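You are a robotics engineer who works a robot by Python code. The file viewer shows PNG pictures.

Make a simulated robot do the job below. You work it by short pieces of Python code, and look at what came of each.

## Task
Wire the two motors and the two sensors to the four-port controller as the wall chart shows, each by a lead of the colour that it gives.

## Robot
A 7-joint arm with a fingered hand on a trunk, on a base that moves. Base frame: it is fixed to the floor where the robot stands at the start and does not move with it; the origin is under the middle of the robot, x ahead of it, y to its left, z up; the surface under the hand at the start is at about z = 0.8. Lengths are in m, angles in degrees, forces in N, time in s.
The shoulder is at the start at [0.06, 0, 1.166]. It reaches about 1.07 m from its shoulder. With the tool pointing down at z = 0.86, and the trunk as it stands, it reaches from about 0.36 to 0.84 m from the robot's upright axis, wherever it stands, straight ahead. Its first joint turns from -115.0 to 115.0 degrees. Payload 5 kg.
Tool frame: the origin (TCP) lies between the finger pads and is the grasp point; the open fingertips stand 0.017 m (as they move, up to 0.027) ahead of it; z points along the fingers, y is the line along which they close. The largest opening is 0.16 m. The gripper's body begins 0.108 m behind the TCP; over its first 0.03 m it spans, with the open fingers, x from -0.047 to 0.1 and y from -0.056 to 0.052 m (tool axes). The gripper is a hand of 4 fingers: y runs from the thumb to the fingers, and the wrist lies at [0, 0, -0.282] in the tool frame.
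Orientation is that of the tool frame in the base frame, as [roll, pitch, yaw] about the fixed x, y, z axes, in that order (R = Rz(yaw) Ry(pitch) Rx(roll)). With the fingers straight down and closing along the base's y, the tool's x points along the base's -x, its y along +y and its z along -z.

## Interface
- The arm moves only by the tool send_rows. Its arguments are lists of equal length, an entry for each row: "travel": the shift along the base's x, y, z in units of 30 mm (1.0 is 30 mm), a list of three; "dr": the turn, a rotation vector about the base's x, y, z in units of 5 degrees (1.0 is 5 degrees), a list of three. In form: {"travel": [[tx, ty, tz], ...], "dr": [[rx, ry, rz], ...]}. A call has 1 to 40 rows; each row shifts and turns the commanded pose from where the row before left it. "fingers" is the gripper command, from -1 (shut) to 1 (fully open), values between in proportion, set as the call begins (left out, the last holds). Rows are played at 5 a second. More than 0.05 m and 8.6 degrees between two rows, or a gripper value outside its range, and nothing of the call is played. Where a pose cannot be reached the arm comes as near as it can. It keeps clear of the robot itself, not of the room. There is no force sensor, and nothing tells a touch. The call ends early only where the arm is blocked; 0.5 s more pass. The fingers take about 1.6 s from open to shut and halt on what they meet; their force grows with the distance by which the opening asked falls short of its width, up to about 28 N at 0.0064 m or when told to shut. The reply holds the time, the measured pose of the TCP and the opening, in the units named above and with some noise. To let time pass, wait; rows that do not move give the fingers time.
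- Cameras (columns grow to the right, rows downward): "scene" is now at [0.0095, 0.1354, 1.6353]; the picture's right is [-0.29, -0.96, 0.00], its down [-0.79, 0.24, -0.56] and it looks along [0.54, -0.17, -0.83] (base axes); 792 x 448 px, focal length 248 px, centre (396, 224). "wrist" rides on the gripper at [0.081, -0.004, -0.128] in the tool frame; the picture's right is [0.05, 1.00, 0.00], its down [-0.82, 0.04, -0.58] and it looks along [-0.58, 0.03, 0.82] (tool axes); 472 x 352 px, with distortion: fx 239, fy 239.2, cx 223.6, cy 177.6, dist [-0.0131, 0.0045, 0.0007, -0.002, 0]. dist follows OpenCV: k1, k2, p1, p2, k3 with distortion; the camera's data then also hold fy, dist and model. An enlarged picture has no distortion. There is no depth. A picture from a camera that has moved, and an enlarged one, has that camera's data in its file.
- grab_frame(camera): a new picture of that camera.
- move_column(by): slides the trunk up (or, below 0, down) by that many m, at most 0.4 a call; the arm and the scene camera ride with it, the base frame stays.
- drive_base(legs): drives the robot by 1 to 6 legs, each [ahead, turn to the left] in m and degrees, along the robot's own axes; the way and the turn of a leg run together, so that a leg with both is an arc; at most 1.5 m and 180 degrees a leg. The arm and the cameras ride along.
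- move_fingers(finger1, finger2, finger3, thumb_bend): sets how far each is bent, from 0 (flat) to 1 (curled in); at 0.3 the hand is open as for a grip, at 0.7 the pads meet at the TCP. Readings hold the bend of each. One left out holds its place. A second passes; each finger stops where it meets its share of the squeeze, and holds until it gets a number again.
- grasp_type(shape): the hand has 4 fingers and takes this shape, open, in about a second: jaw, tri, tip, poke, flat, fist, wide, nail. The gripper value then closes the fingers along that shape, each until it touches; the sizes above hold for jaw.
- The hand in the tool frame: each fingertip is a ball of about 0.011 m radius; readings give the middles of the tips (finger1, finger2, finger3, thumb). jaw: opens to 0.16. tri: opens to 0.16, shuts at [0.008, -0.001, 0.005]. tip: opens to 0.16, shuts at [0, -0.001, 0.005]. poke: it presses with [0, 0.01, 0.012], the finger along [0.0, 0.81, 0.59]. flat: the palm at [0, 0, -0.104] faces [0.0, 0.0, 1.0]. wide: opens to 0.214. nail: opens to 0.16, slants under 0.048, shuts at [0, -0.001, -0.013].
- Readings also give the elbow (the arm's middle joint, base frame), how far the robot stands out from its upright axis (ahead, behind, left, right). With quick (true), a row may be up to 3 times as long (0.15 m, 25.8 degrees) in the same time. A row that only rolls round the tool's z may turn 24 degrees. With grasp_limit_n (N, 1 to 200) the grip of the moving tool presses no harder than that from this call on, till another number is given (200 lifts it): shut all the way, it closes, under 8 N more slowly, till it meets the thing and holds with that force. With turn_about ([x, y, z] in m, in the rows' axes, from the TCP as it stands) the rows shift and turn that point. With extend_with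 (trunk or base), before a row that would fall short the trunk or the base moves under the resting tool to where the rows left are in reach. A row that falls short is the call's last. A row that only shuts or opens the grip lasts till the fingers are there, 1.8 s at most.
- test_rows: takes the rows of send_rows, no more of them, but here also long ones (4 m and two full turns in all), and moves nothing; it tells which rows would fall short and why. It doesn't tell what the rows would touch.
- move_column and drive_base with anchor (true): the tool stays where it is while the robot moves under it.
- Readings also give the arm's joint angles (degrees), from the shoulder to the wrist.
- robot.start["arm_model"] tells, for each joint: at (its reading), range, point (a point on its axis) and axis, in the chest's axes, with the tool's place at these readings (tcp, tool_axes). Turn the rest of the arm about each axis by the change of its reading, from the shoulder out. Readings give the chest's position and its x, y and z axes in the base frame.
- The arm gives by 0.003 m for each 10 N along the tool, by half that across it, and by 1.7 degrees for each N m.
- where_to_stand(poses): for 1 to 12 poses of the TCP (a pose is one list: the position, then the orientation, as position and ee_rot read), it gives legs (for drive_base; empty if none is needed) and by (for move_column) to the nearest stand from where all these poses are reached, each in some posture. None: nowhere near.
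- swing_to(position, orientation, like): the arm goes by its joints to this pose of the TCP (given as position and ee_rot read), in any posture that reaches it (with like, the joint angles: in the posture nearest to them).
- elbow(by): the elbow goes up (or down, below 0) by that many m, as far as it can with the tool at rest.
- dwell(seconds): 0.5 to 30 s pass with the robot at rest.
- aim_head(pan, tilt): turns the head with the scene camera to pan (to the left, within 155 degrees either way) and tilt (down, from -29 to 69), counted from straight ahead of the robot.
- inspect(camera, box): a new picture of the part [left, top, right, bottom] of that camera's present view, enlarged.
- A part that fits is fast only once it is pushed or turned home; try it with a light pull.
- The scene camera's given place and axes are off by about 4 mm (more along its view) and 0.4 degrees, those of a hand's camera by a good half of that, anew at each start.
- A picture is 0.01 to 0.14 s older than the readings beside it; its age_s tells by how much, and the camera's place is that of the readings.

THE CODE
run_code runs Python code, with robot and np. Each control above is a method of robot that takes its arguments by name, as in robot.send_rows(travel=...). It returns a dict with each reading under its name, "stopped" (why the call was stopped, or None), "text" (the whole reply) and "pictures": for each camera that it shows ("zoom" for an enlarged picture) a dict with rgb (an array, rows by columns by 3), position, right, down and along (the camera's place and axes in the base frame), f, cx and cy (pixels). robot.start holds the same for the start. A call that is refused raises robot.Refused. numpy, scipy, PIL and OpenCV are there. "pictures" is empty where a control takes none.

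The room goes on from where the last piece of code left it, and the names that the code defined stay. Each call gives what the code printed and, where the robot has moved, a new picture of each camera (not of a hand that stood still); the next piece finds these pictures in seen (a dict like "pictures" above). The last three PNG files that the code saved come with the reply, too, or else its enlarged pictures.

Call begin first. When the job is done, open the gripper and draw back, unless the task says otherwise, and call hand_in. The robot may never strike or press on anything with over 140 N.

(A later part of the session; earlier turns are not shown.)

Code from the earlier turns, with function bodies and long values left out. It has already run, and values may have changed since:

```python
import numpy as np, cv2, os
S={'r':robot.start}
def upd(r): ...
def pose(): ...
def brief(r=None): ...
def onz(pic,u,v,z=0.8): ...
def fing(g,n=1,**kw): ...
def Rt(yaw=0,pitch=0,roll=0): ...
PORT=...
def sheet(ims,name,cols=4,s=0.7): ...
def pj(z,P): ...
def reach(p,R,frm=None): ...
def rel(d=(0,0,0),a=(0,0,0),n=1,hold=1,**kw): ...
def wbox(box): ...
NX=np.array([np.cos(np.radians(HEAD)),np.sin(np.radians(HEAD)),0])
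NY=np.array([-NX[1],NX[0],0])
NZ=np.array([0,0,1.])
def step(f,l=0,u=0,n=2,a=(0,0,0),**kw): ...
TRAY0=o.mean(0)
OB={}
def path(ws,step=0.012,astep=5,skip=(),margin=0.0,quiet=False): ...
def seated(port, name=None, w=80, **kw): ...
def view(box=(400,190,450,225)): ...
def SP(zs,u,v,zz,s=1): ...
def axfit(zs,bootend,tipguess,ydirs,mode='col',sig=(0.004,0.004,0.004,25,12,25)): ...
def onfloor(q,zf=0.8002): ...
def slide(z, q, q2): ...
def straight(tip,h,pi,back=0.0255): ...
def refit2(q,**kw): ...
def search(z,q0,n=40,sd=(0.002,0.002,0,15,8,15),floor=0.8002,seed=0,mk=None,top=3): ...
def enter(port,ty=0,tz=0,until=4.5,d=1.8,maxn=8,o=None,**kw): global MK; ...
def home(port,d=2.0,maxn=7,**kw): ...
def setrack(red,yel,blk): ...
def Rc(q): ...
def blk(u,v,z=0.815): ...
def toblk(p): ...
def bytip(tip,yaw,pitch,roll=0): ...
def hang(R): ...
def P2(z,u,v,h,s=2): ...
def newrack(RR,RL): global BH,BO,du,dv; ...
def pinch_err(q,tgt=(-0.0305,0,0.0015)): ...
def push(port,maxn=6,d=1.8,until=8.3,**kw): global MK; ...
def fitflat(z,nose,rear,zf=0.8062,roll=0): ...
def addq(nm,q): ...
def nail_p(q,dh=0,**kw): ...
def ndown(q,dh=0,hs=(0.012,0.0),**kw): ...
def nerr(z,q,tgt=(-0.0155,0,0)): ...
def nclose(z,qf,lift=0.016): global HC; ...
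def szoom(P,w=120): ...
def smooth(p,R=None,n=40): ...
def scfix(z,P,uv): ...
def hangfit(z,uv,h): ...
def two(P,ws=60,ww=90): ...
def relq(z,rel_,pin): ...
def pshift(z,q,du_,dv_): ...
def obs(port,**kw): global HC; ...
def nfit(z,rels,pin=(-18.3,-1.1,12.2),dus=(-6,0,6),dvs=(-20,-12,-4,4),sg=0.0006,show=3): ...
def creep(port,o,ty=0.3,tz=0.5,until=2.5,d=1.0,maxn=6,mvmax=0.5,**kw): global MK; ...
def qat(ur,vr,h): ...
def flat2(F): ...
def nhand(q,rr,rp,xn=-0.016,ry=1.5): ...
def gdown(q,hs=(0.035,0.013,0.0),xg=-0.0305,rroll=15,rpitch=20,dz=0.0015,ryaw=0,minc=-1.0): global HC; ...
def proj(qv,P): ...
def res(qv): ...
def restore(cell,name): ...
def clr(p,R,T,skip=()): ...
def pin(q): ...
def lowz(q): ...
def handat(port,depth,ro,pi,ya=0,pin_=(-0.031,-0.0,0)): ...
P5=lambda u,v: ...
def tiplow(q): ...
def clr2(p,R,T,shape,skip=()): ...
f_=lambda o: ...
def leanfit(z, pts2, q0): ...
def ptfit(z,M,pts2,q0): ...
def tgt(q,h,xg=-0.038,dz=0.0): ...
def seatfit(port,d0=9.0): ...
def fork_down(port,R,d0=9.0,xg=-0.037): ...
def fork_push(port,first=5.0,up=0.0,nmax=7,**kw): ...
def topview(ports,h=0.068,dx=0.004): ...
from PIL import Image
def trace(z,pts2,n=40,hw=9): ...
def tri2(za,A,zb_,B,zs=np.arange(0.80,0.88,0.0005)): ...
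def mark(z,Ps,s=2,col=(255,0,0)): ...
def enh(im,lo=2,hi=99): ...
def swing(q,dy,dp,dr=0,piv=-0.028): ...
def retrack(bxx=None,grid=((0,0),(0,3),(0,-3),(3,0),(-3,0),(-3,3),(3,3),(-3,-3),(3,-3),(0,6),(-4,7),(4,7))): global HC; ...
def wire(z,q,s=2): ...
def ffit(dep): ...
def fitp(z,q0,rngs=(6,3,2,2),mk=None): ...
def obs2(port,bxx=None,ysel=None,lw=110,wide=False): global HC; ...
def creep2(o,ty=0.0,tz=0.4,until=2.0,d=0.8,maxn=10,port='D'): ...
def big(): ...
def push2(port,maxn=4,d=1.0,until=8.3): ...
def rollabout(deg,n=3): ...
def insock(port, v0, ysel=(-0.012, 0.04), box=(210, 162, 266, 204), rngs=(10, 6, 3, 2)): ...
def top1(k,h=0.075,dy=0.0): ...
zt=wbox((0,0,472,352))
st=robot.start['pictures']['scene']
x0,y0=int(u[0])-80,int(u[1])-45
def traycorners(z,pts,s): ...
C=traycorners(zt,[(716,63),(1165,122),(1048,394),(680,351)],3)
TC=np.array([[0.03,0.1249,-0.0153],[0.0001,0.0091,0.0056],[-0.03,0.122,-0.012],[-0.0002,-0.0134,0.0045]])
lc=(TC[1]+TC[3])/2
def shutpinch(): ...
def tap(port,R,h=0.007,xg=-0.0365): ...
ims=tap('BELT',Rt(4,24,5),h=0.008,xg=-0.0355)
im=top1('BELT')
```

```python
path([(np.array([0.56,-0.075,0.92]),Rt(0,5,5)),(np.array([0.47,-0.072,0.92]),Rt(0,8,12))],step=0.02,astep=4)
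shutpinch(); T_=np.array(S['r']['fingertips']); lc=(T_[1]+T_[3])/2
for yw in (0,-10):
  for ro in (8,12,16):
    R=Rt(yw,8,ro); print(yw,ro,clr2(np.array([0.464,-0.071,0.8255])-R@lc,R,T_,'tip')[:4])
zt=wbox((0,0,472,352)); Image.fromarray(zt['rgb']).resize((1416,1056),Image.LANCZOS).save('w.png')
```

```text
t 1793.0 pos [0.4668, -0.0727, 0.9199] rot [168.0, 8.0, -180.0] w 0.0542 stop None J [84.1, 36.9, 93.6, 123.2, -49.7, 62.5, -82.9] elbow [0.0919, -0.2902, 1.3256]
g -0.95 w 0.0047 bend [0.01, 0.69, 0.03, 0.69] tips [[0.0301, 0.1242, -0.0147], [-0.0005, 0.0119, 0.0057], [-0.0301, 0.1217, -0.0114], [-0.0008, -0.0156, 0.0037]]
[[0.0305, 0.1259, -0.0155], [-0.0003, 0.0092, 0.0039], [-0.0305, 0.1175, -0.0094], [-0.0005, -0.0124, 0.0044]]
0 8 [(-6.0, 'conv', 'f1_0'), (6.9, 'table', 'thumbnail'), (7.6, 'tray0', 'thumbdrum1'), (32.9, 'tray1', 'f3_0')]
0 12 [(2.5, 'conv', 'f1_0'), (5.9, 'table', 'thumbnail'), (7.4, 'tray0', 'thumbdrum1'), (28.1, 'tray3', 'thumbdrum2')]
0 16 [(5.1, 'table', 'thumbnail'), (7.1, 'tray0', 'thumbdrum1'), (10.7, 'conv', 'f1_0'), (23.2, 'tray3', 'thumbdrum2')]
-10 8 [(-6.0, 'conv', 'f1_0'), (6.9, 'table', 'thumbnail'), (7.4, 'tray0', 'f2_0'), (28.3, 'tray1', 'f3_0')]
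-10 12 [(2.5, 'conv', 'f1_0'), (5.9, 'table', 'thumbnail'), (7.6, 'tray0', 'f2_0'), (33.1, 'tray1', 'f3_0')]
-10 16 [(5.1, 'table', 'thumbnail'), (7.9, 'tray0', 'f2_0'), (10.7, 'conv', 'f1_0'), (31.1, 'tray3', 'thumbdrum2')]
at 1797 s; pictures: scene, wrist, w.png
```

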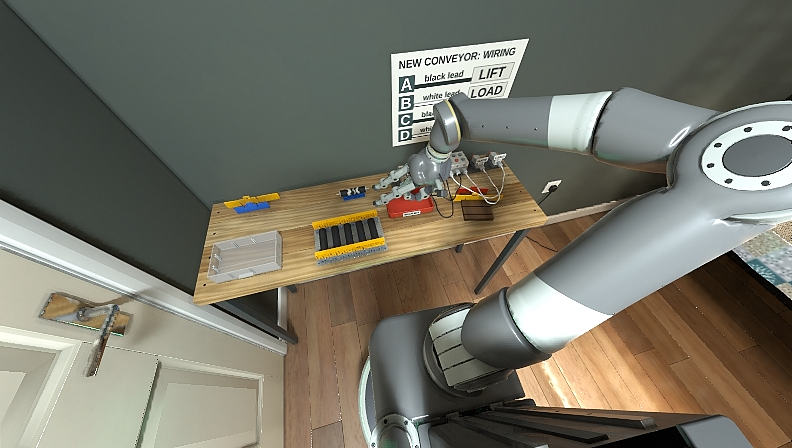

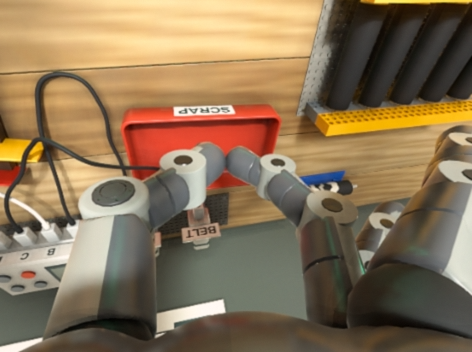

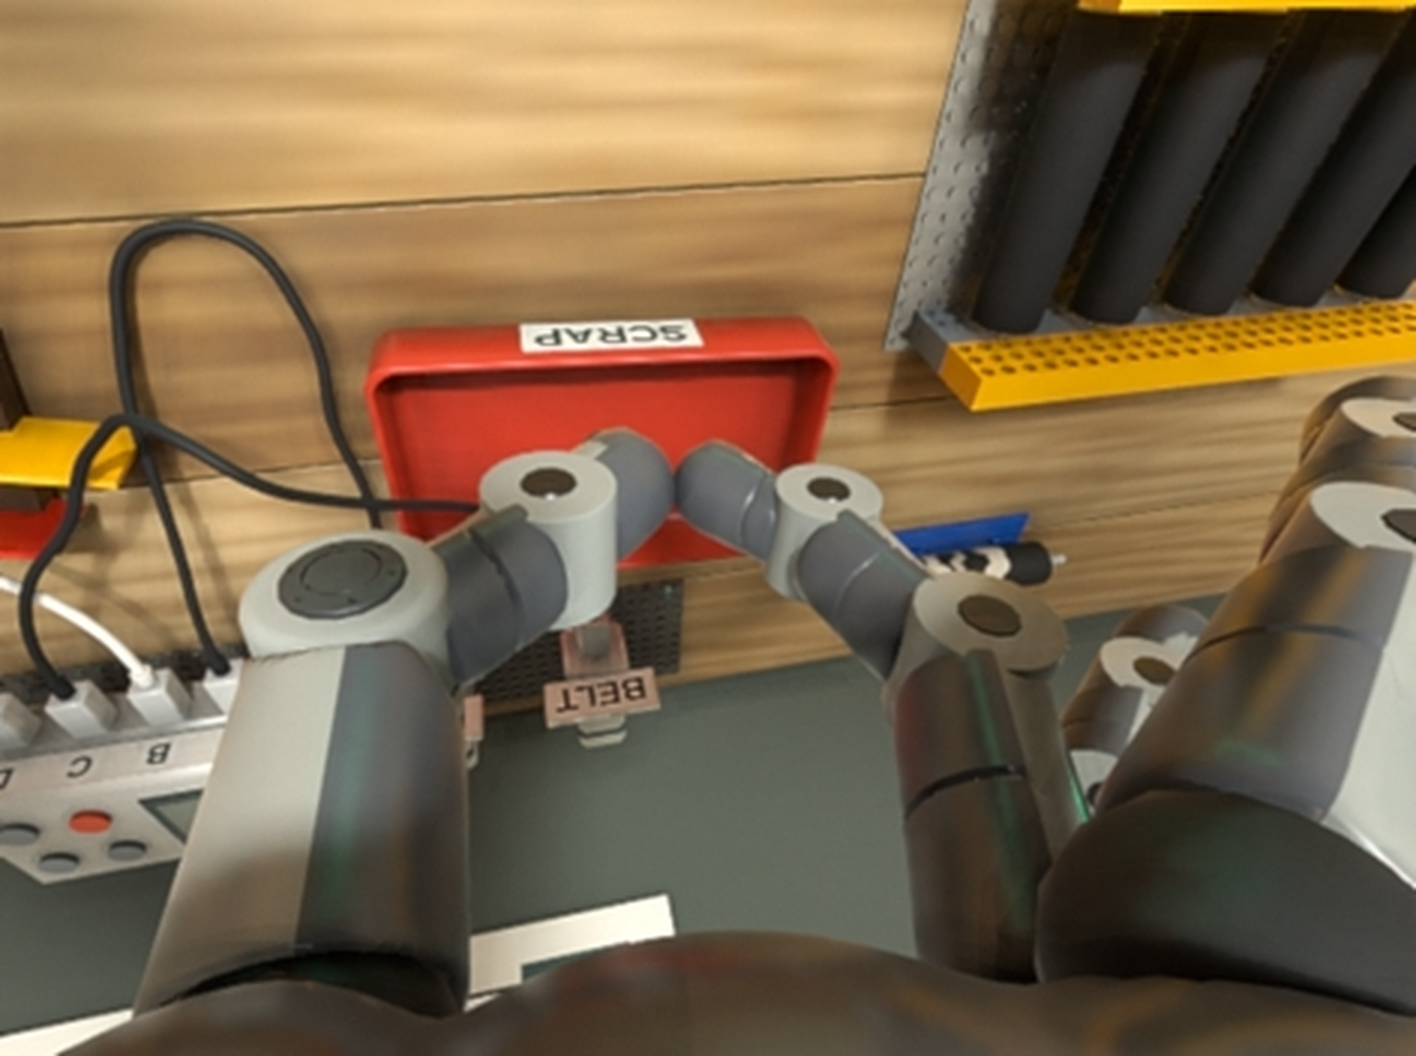

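```python
R=Rt(-1,8,17); p=np.array([0.463,-0.071,0.8265])-R@lc
path([(p+[0,0,0.04],R)],step=0.012,astep=3); path([(p,R)],step=0.006); rel()
za=wbox((0,0,472,352))
rel((0.008,0,0),n=4); rel((0.008,-0.003,0),n=5); brief()
zb=wbox((0,0,472,352))
def drawtray(z,C,s=2):
    im=cv2.resize(np.asarray(z['rgb']).astype(np.uint8),None,fx=s,fy=s,interpolation=cv2.INTER_CUBIC)
    cv2.polylines(im,[np.round((pj(z,C)+0.5)*s-0.5).astype(np.int32)],True,(0,255,0),1); return im
sheet([drawtray(za,C),drawtray(zb,C)],'a.png',2,1.0)
```

```text
t 1798.4 pos [0.4628, -0.0711, 0.8703] rot [163.2, 8.0, 179.4] w 0.1287 stop None J [81.8, 42.2, 86.9, 126.7, -50.5, 54.6, -80.8] elbow [0.1043, -0.3184, 1.3008]
t 1800.3 pos [0.4629, -0.0707, 0.8319] rot [162.7, 8.1, 178.9] w 0.1287 stop None J [78.3, 43.8, 80.7, 128.6, -52.6, 48.5, -77.4] elbow [0.1227, -0.3231, 1.2908]
t 1803.1 pos [0.4783, -0.0732, 0.8296] rot [162.6, 8.1, 178.9] w 0.1287 stop None J [75.8, 44.6, 78.9, 125.9, -53.0, 49.5, -78.1] elbow [0.1339, -0.3244, 1.2852]
at 1803 s; pictures: scene, wrist, a.png
```

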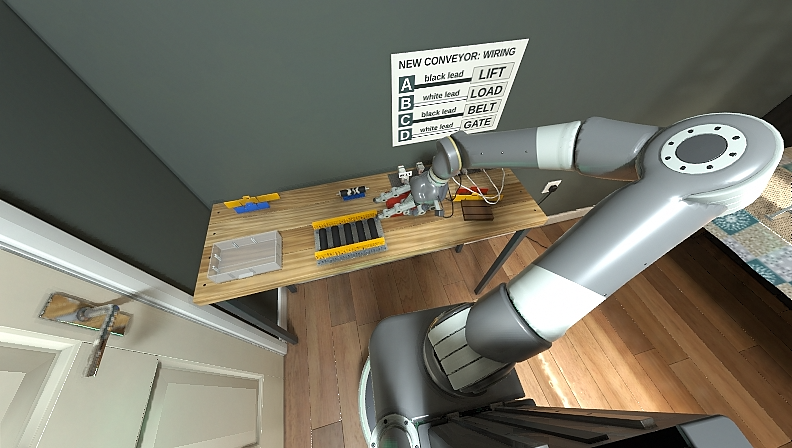

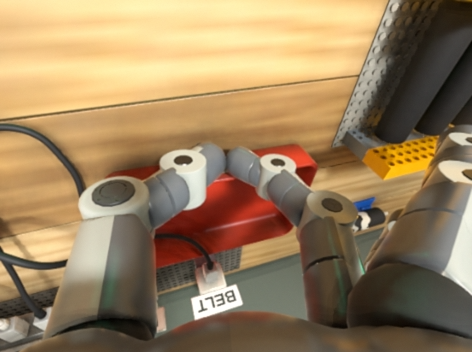

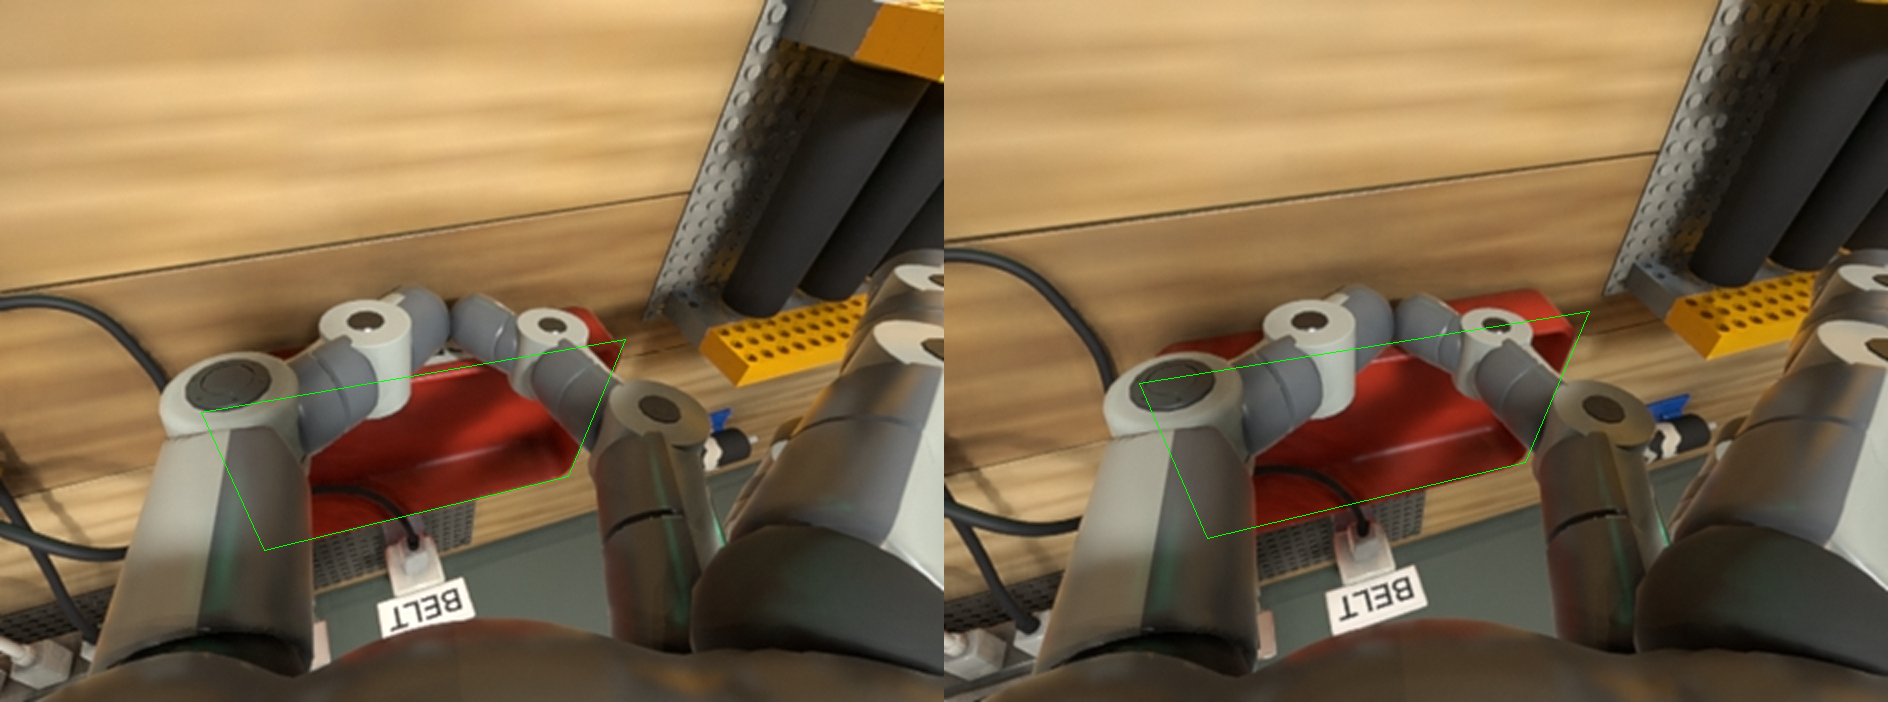

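```python
pP,RP=pose()
rel((-0.005,0,0.003),n=2); rel((0,0,0.05),n=4)
path([(np.array([0.56,-0.085,0.95]),Rt(2,0,0))],step=0.02,astep=5); rel()
zt=wbox((60,0,412,262)); Image.fromarray(drawtray(zt,C,3)).save('w.png')
```

```text
t 1806.8 pos [0.5611, -0.0854, 0.9492] rot [180.0, -0.2, -178.4] w 0.1287 stop None J [52.0, 35.7, 69.9, 97.6, -60.0, 85.9, -91.3] elbow [0.2045, -0.2302, 1.3213]
at 1807 s; pictures: scene, wrist, w.png
```

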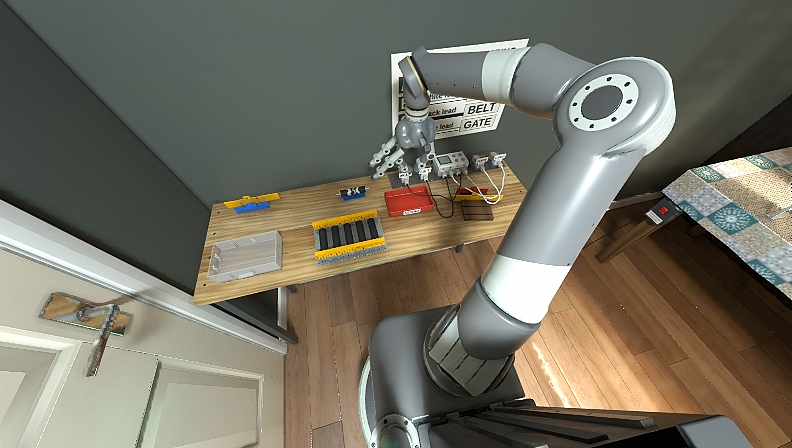

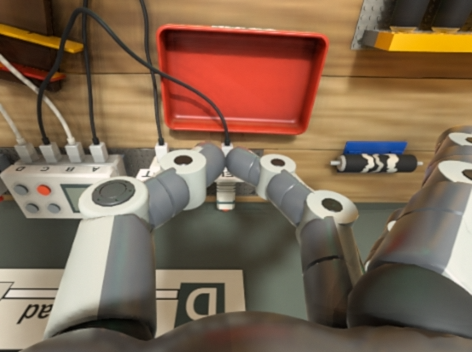

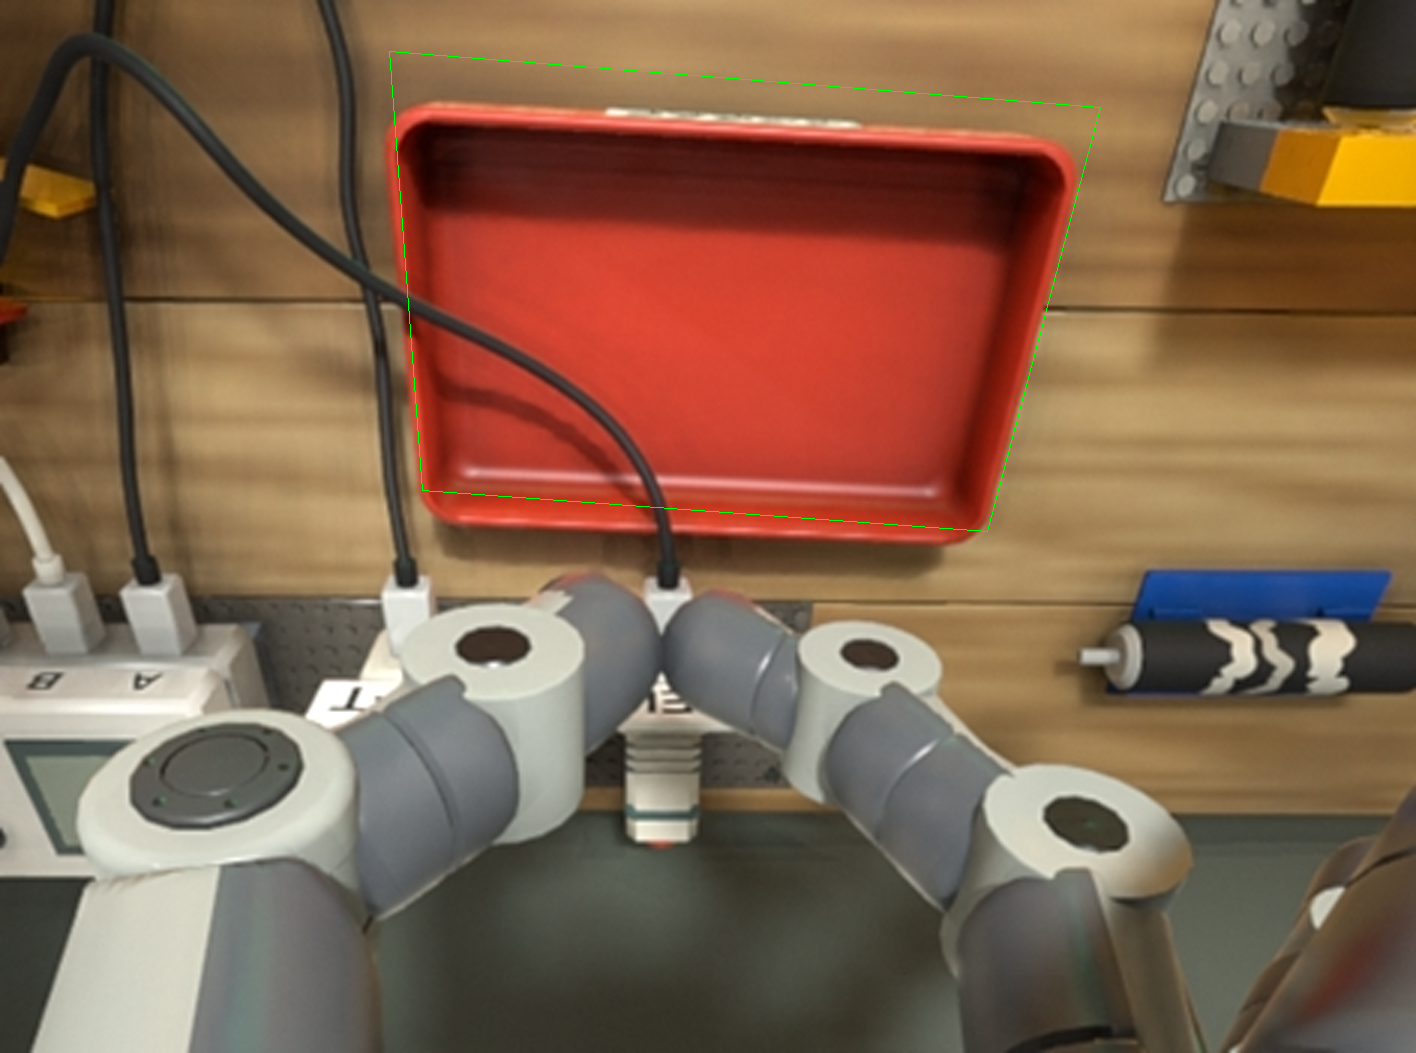

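```python
C=traycorners(zt,[(386,103),(1083,142),(975,548),(424,522)],3); print(np.round(C,4),np.round(C.mean(0),4),np.linalg.norm(C.mean(0)[:2]-np.array(TRAY0)[:2]))
dT=C.mean(0)-np.array([0.5317,-0.072,0.83])
for k in ('tray0','tray1','tray2','tray3'): OB[k]=(OB[k][0]+dT,OB[k][1],OB[k][2])
R=Rt(4,28,7); print(reach(PORT['LOAD']-NX*0.03+NZ*0.012,R))
path([(np.array([0.57,-0.30,0.94]),Rt(4,12,4)),(np.array([0.60,-0.46,0.91]),Rt(4,24,6))],step=0.02,astep=4)
ims=tap('LOAD',R); fing(-0.3,4,grasp_limit_n=5)
P=PORT['LOAD']-NX*0.004+NZ*0.075; path([(P,Rt(4,5,0))],step=0.012,astep=4); rel(); im=seated('LOAD',w=70)
sheet([ims[0],ims[-1],im],'a.png',3,1.3)
```

```text
[[ 0.4919 -0.153   0.83  ]
 [ 0.4871  0.0041  0.83  ]
 [ 0.5875  0.0069  0.83  ]
 [ 0.5917 -0.1507  0.83  ]] [ 0.5396 -0.0732  0.83  ] 0.033792880063071455
every row is in reach
fingertips at the last pose, as now bent (base frame): [[0.571, -0.342, 0.861], [0.622, -0.452, 0.845], [0.623, -0.338, 0.889], [0.624, -0.474, 0.844]]
t 1811.7 pos [0.5988, -0.4594, 0.9084] rot [174.1, 23.7, -175.5] w 0.1287 stop None J [81.9, 57.4, 71.1, 80.1, -59.2, 69.5, -131.2] elbow [0.1078, -0.3898, 1.2104]
t 1812.7 pos [0.6142, -0.4627, 0.8922] rot [173.3, 28.1, -176.1] w 0.1287 stop None J [83.4, 61.4, 73.3, 81.2, -60.0, 64.5, -129.6] elbow [0.1048, -0.4029, 1.1883]
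t 1814.4 pos [0.6098, -0.4584, 0.8588] rot [173.1, 28.1, -176.1] w 0.1287 stop None J [83.7, 63.2, 71.6, 83.7, -60.5, 60.4, -127.8] elbow [0.1006, -0.4072, 1.1773]
pinch [-37.   -0.6   7.4]
LOAD depth [ 8.64  0.02 -0.  ] score 0.96 ncc 0.96 tcp -39.4
LOAD depth [ 8.5  -0.06 -0.01] score 0.97 ncc 0.94 tcp -37.7
   over -0.2 [-35.3  -1.6   6. ]
LOAD depth [ 8.47 -0.05 -0.01] score 0.98 ncc 0.93 tcp -36.7
   over 0.3 [-34.3  -0.3   7.1]
LOAD depth [8.61 0.02 0.  ] score 0.99 ncc 0.92 tcp -35.4
   over 0.5 [-33.   -0.7   8.8]
LOAD depth [8.44 0.03 0.  ] score 0.96 ncc 0.91 tcp -33.8
   over 0.4 [-31.4  -0.9   8.8]
LOAD depth [8.41 0.13 0.  ] score 0.98 ncc 0.9 tcp -31.6
   over -0.3 [-29.2  -1.6   7.4]
LOAD depth [8.95 0.19 0.  ] score 0.94 ncc 0.94 tcp -32.5
   over 2.1 [-30.1  -0.9   9.9]
LOAD depth [8.67 0.03 0.  ] score 0.98 ncc 0.89 tcp -31.8
   over 2.9 [-29.5  -2.7   8.3]
LOAD depth [ 8.19  0.22 -0.04] score 0.87 ncc 0.94 tcp -31.2
   over 3.8 [-28.8   1.    7.6]
LOAD depth [8.46 0.18 0.  ] score 0.8 ncc 0.92 tcp -30.9
   over 5.0 [-28.5   0.8   7.7]
g -0.3 w 0.0543 bend [0.01, 0.56, 0.01, 0.57] tips [[0.0297, 0.1254, -0.0149], [0.0001, 0.0379, 0.0064], [-0.0302, 0.1255, -0.0153], [-0.0011, -0.0397, 0.0036]]
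t 1830.5 pos [0.6469, -0.4603, 0.9115] rot [179.6, 5.3, -175.9] w 0.0545 stop None J [55.4, 58.5, 54.2, 52.8, -71.1, 96.5, -139.3] elbow [0.2494, -0.3308, 1.1962]
LOAD depth [ 9.33 -0.08 -0.04] score 0.86 ncc 1.0 tcp -3.7
at 1831 s; pictures: scene, wrist, a.png
```

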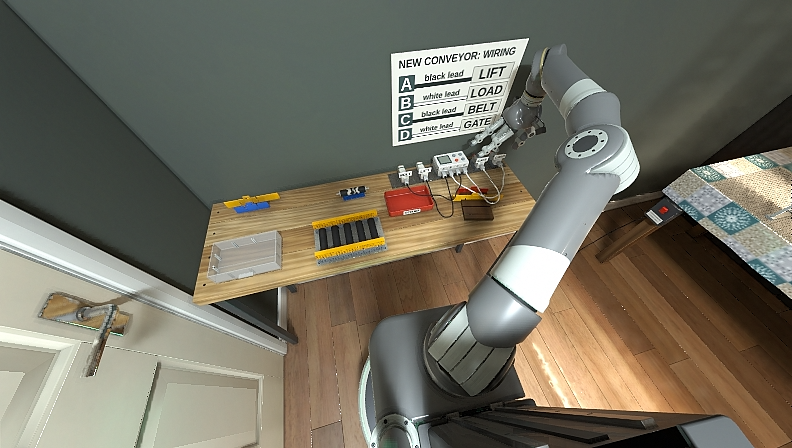

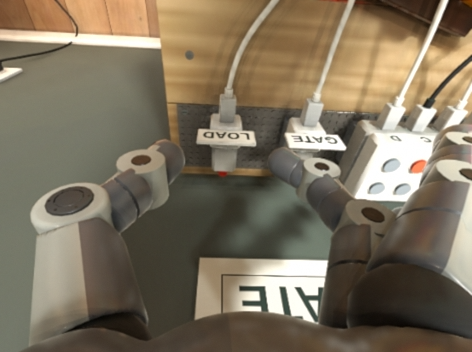

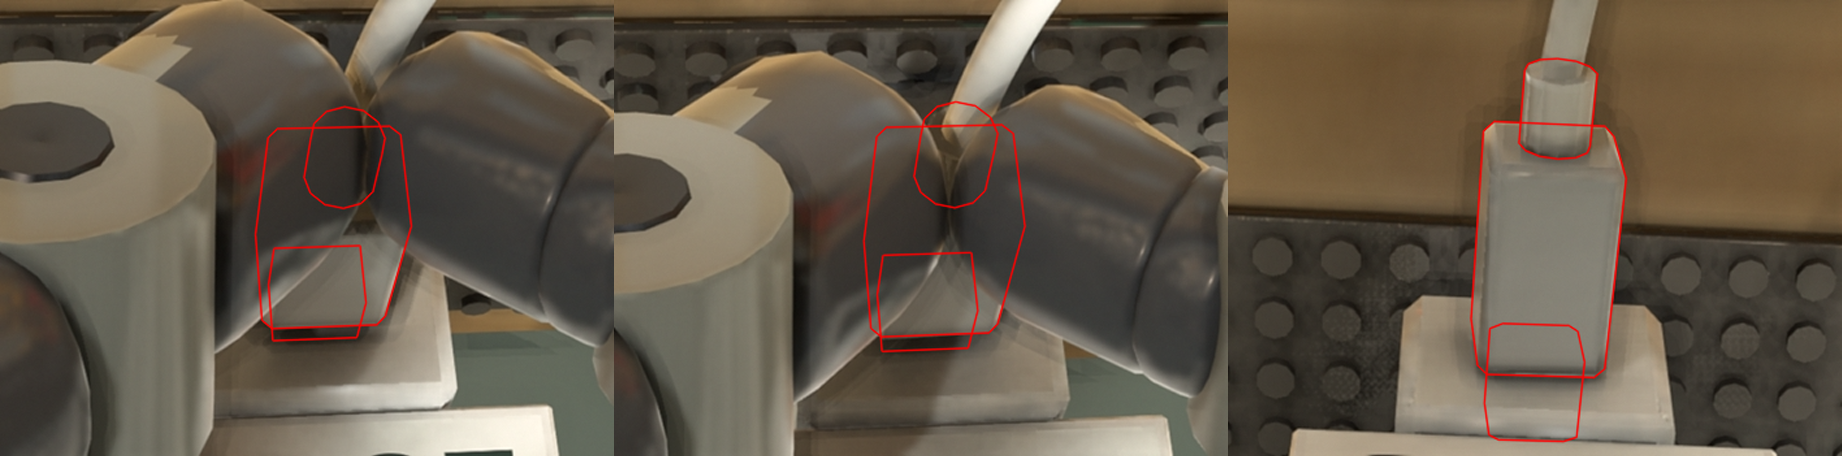

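```python
upd(robot.dwell(seconds=10))
ims=[seated('LOAD',w=70)]
path([(PORT['GATE']-NX*0.004+NZ*0.075,Rt(4,5,0))],step=0.012,astep=4); rel(); ims.append(seated('GATE',w=70))
ims+=topview(['D','C'],h=0.072); ims+=topview(['B','A'],h=0.072); ims.append(top1('LIFT')); ims.append(top1('BELT'))
sheet(ims,'a.png',4,1.0)
path([(np.array([0.57,-0.12,0.97]),Rt(4,0,0)),(np.array([0.50,-0.28,1.02]),Rt(4,0,0))],step=0.025)
r=upd(robot.grasp_type(shape='jaw')); fing(1,4,grasp_limit_n=200)
zt=wbox((0,0,472,352)); Image.fromarray(zt['rgb']).resize((1416,1056),Image.LANCZOS).save('w.png')
path([(np.array([0.40,-0.38,1.05]),Rt(4,0,0))],step=0.025); rel()
zs=szoom([0.56,-0.22,0.90],230); Image.fromarray(zs['rgb']).resize((1584,896),Image.LANCZOS).save('zs.png')
```

```text
LOAD depth [ 9.33 -0.08 -0.04] score 0.87 ncc 1.0 tcp -3.7
t 1842.8 pos [0.6412, -0.3833, 0.9119] rot [-179.6, 5.1, -176.0] w 0.0545 stop None J [58.1, 53.0, 58.7, 68.5, -69.7, 89.8, -125.6] elbow [0.2274, -0.3212, 1.2288]
GATE depth [ 9.35 -0.06 -0.  ] score 0.91 ncc 1.0 tcp -4.4
t 1845.5 pos [0.6425, -0.2943, 0.9067] rot [-179.9, -0.2, -176.2] w 0.0545 stop None J [51.3, 51.0, 57.7, 72.4, -70.2, 93.7, -118.6] elbow [0.2525, -0.2892, 1.242]
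D depth [9.5  0.09 0.05] score 0.94 ncc 0.98 tcp 2.6
C depth [ 9.49  0.   -0.02] score 0.95 ncc 0.98 tcp 2.6
t 1847.5 pos [0.6405, -0.2412, 0.9092] rot [-179.9, -0.2, -176.2] w 0.0545 stop None J [49.3, 48.7, 58.7, 77.1, -68.5, 91.5, -112.2] elbow [0.2542, -0.2731, 1.2518]
B depth [ 9.37 -0.18  0.05] score 0.93 ncc 0.98 tcp 4.3
A depth [ 9.43 -0.04  0.01] score 0.95 ncc 0.98 tcp 4.3
t 1849.6 pos [0.6328, -0.1548, 0.9103] rot [179.9, 0.3, -175.7] w 0.0545 stop None J [46.4, 46.8, 62.7, 83.8, -68.2, 89.0, -101.4] elbow [0.2559, -0.2551, 1.263]
LIFT depth [ 9.32 -0.15 -0.03] score 0.92 ncc 0.99 tcp 2.6
t 1851.6 pos [0.6296, -0.0746, 0.9117] rot [179.9, 0.2, -175.7] w 0.0545 stop None J [40.5, 45.9, 63.7, 86.1, -67.8, 88.2, -93.0] elbow [0.2746, -0.2296, 1.2679]
BELT depth [ 9.33 -0.16  0.  ] score 0.91 ncc 0.99 tcp 4.7
t 1854.9 pos [0.5034, -0.2821, 1.02] rot [-180.0, 0.0, -176.0] w 0.0545 stop None J [78.3, 31.5, 75.5, 93.1, -59.8, 95.6, -122.7] elbow [0.1113, -0.2613, 1.3396]
g 1 w 0.1601 bend [0.3, 0.29, 0.29, 0.29] tips [[0.0303, 0.0907, 0.0058], [-0.0004, 0.0905, 0.0064], [-0.0298, 0.0913, 0.0058], [0.0004, -0.0925, 0.0044]]
t 1858.5 pos [0.3997, -0.3798, 1.0513] rot [-180.0, 0.0, -176.1] w 0.1601 stop None J [102.6, 26.6, 82.6, 96.0, -56.5, 97.6, -141.0] elbow [0.0277, -0.2445, 1.3556]
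at 1859 s; pictures: scene, wrist, a.png, w.png, zs.png
```

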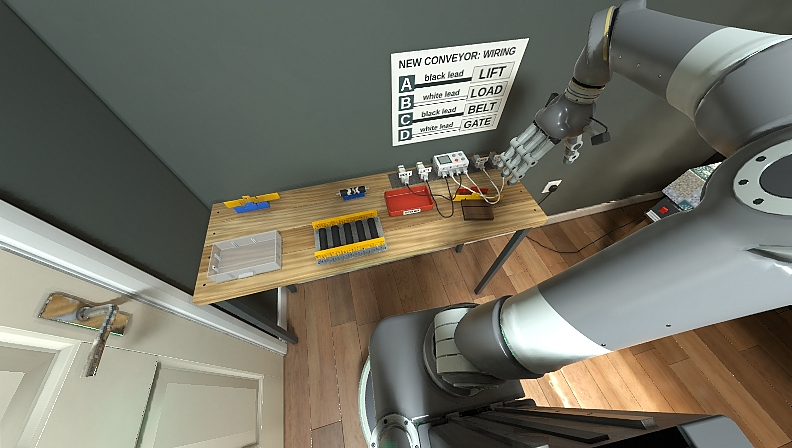

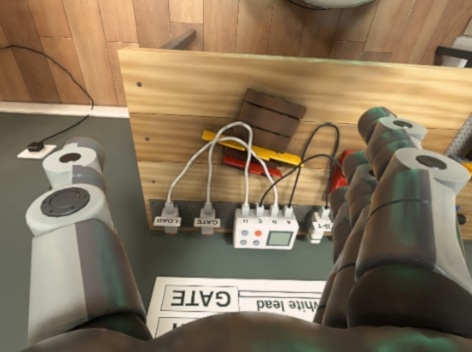

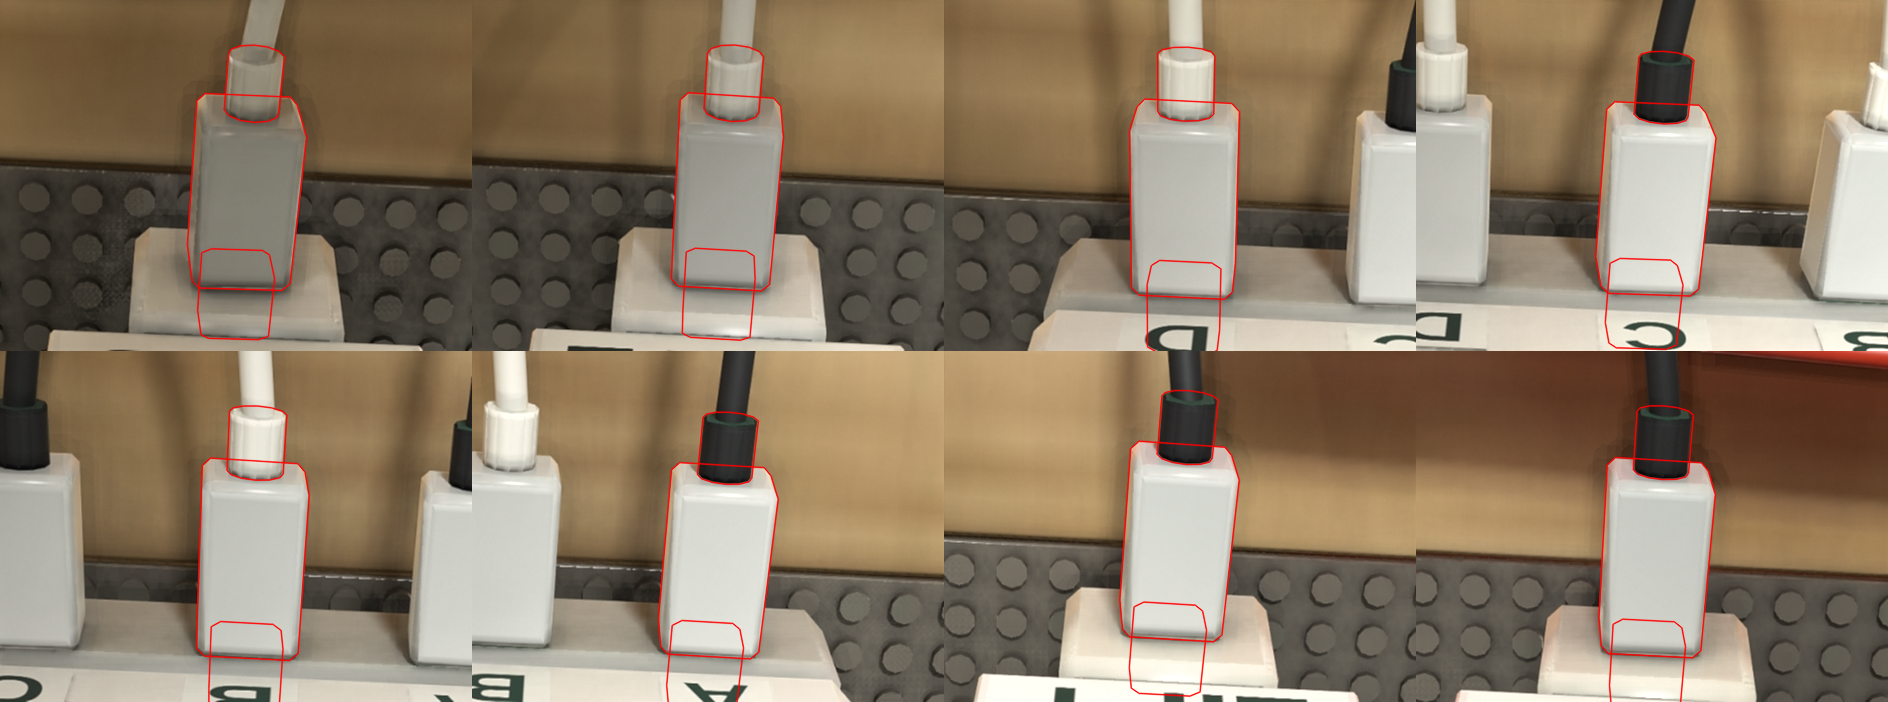

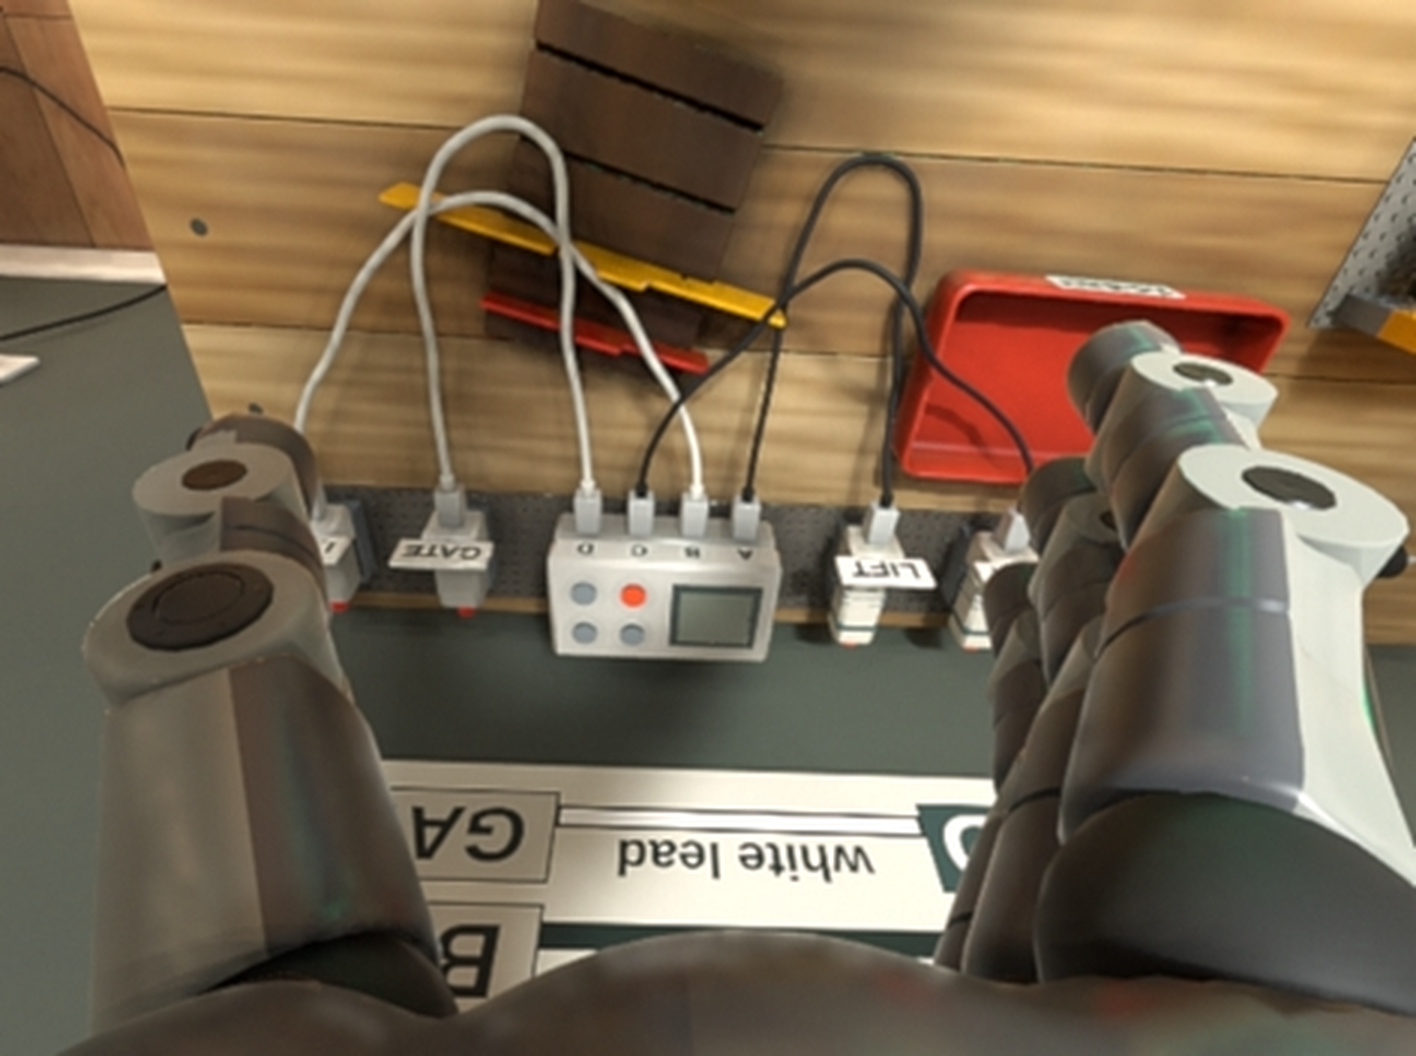

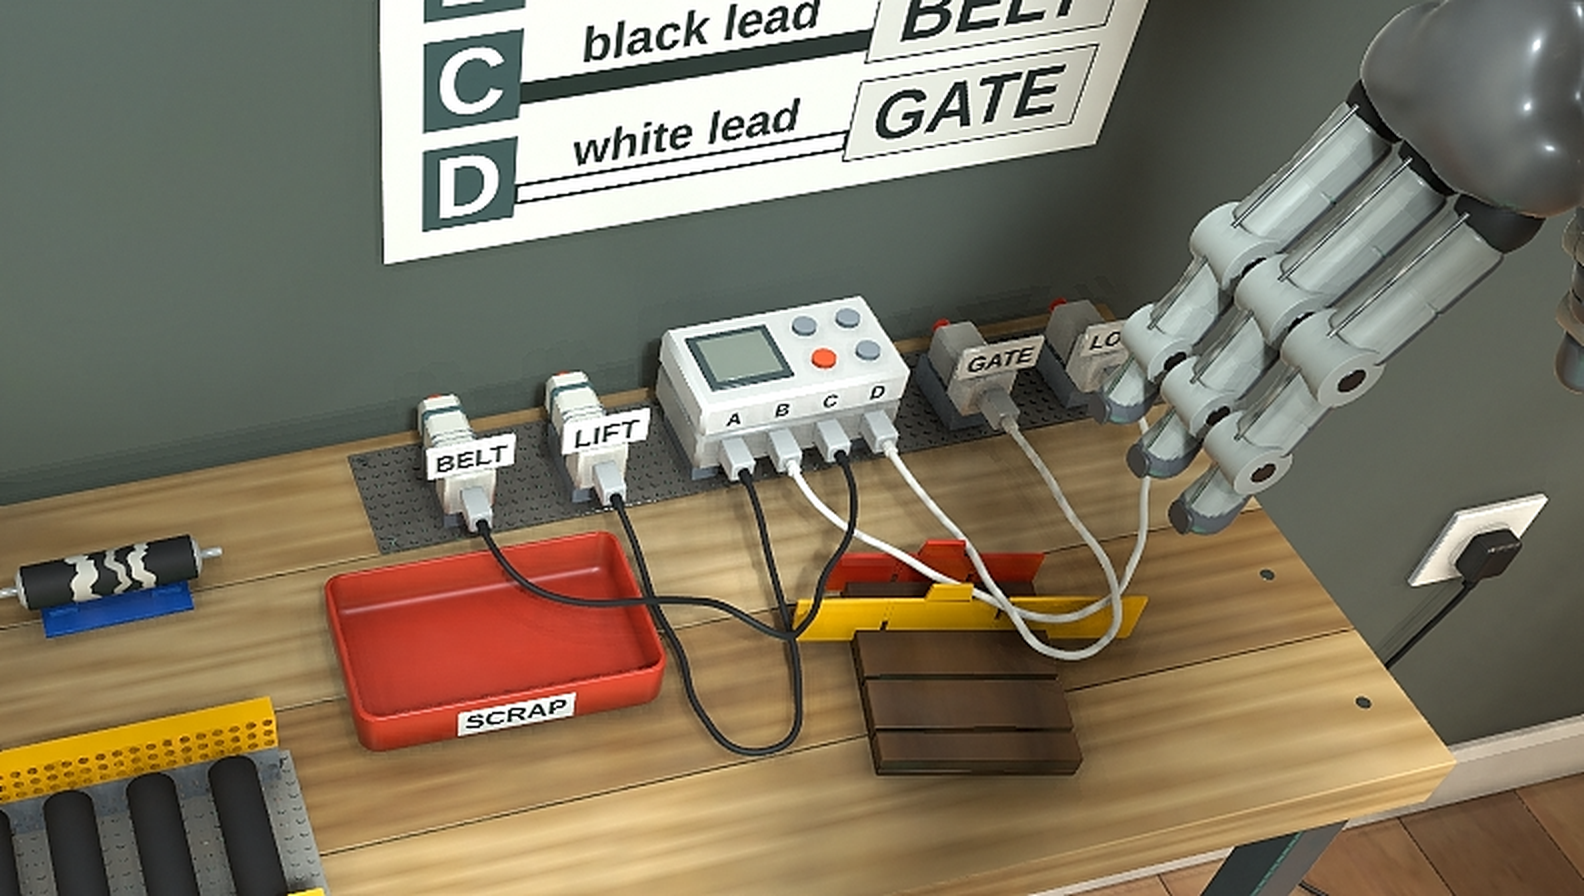

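```python
st2={k:(np.array(v) if k!='rgb' else v) for k,v in st.items()}
for nm,a,b,h in [('yellow right top',(1036,312),(1147,597),0.836),('red right top',(956,265),(1046,554),0.836),('block near right',(982,487),(1080,772),0.80)]:
    A_=onz(st2,x0+(a[0]+0.5)/8-0.5,y0+(a[1]+0.5)/8-0.5,h); B_=P2(zs,*b,h); print(nm,np.round(A_,3),np.round(B_,3),round(np.linalg.norm(A_-B_)*1000))
brief()
```

```text
yellow right top [ 0.499 -0.392  0.836] [ 0.486 -0.396  0.836] 14
red right top [ 0.539 -0.367  0.836] [ 0.523 -0.358  0.836] 18
block near right [ 0.43  -0.336  0.8  ] [ 0.412 -0.34   0.8  ] 19
t 1859.0 pos [0.3997, -0.3798, 1.0513] rot [-180.0, -0.1, -176.1] w 0.1601 stop None J [102.5, 26.5, 82.5, 96.0, -56.6, 97.7, -140.9] elbow [0.0277, -0.2445, 1.3556]
at 1859 s; pictures: none, as the robot has not moved
```

Request:
hand_in()

```text
Handed in.
```

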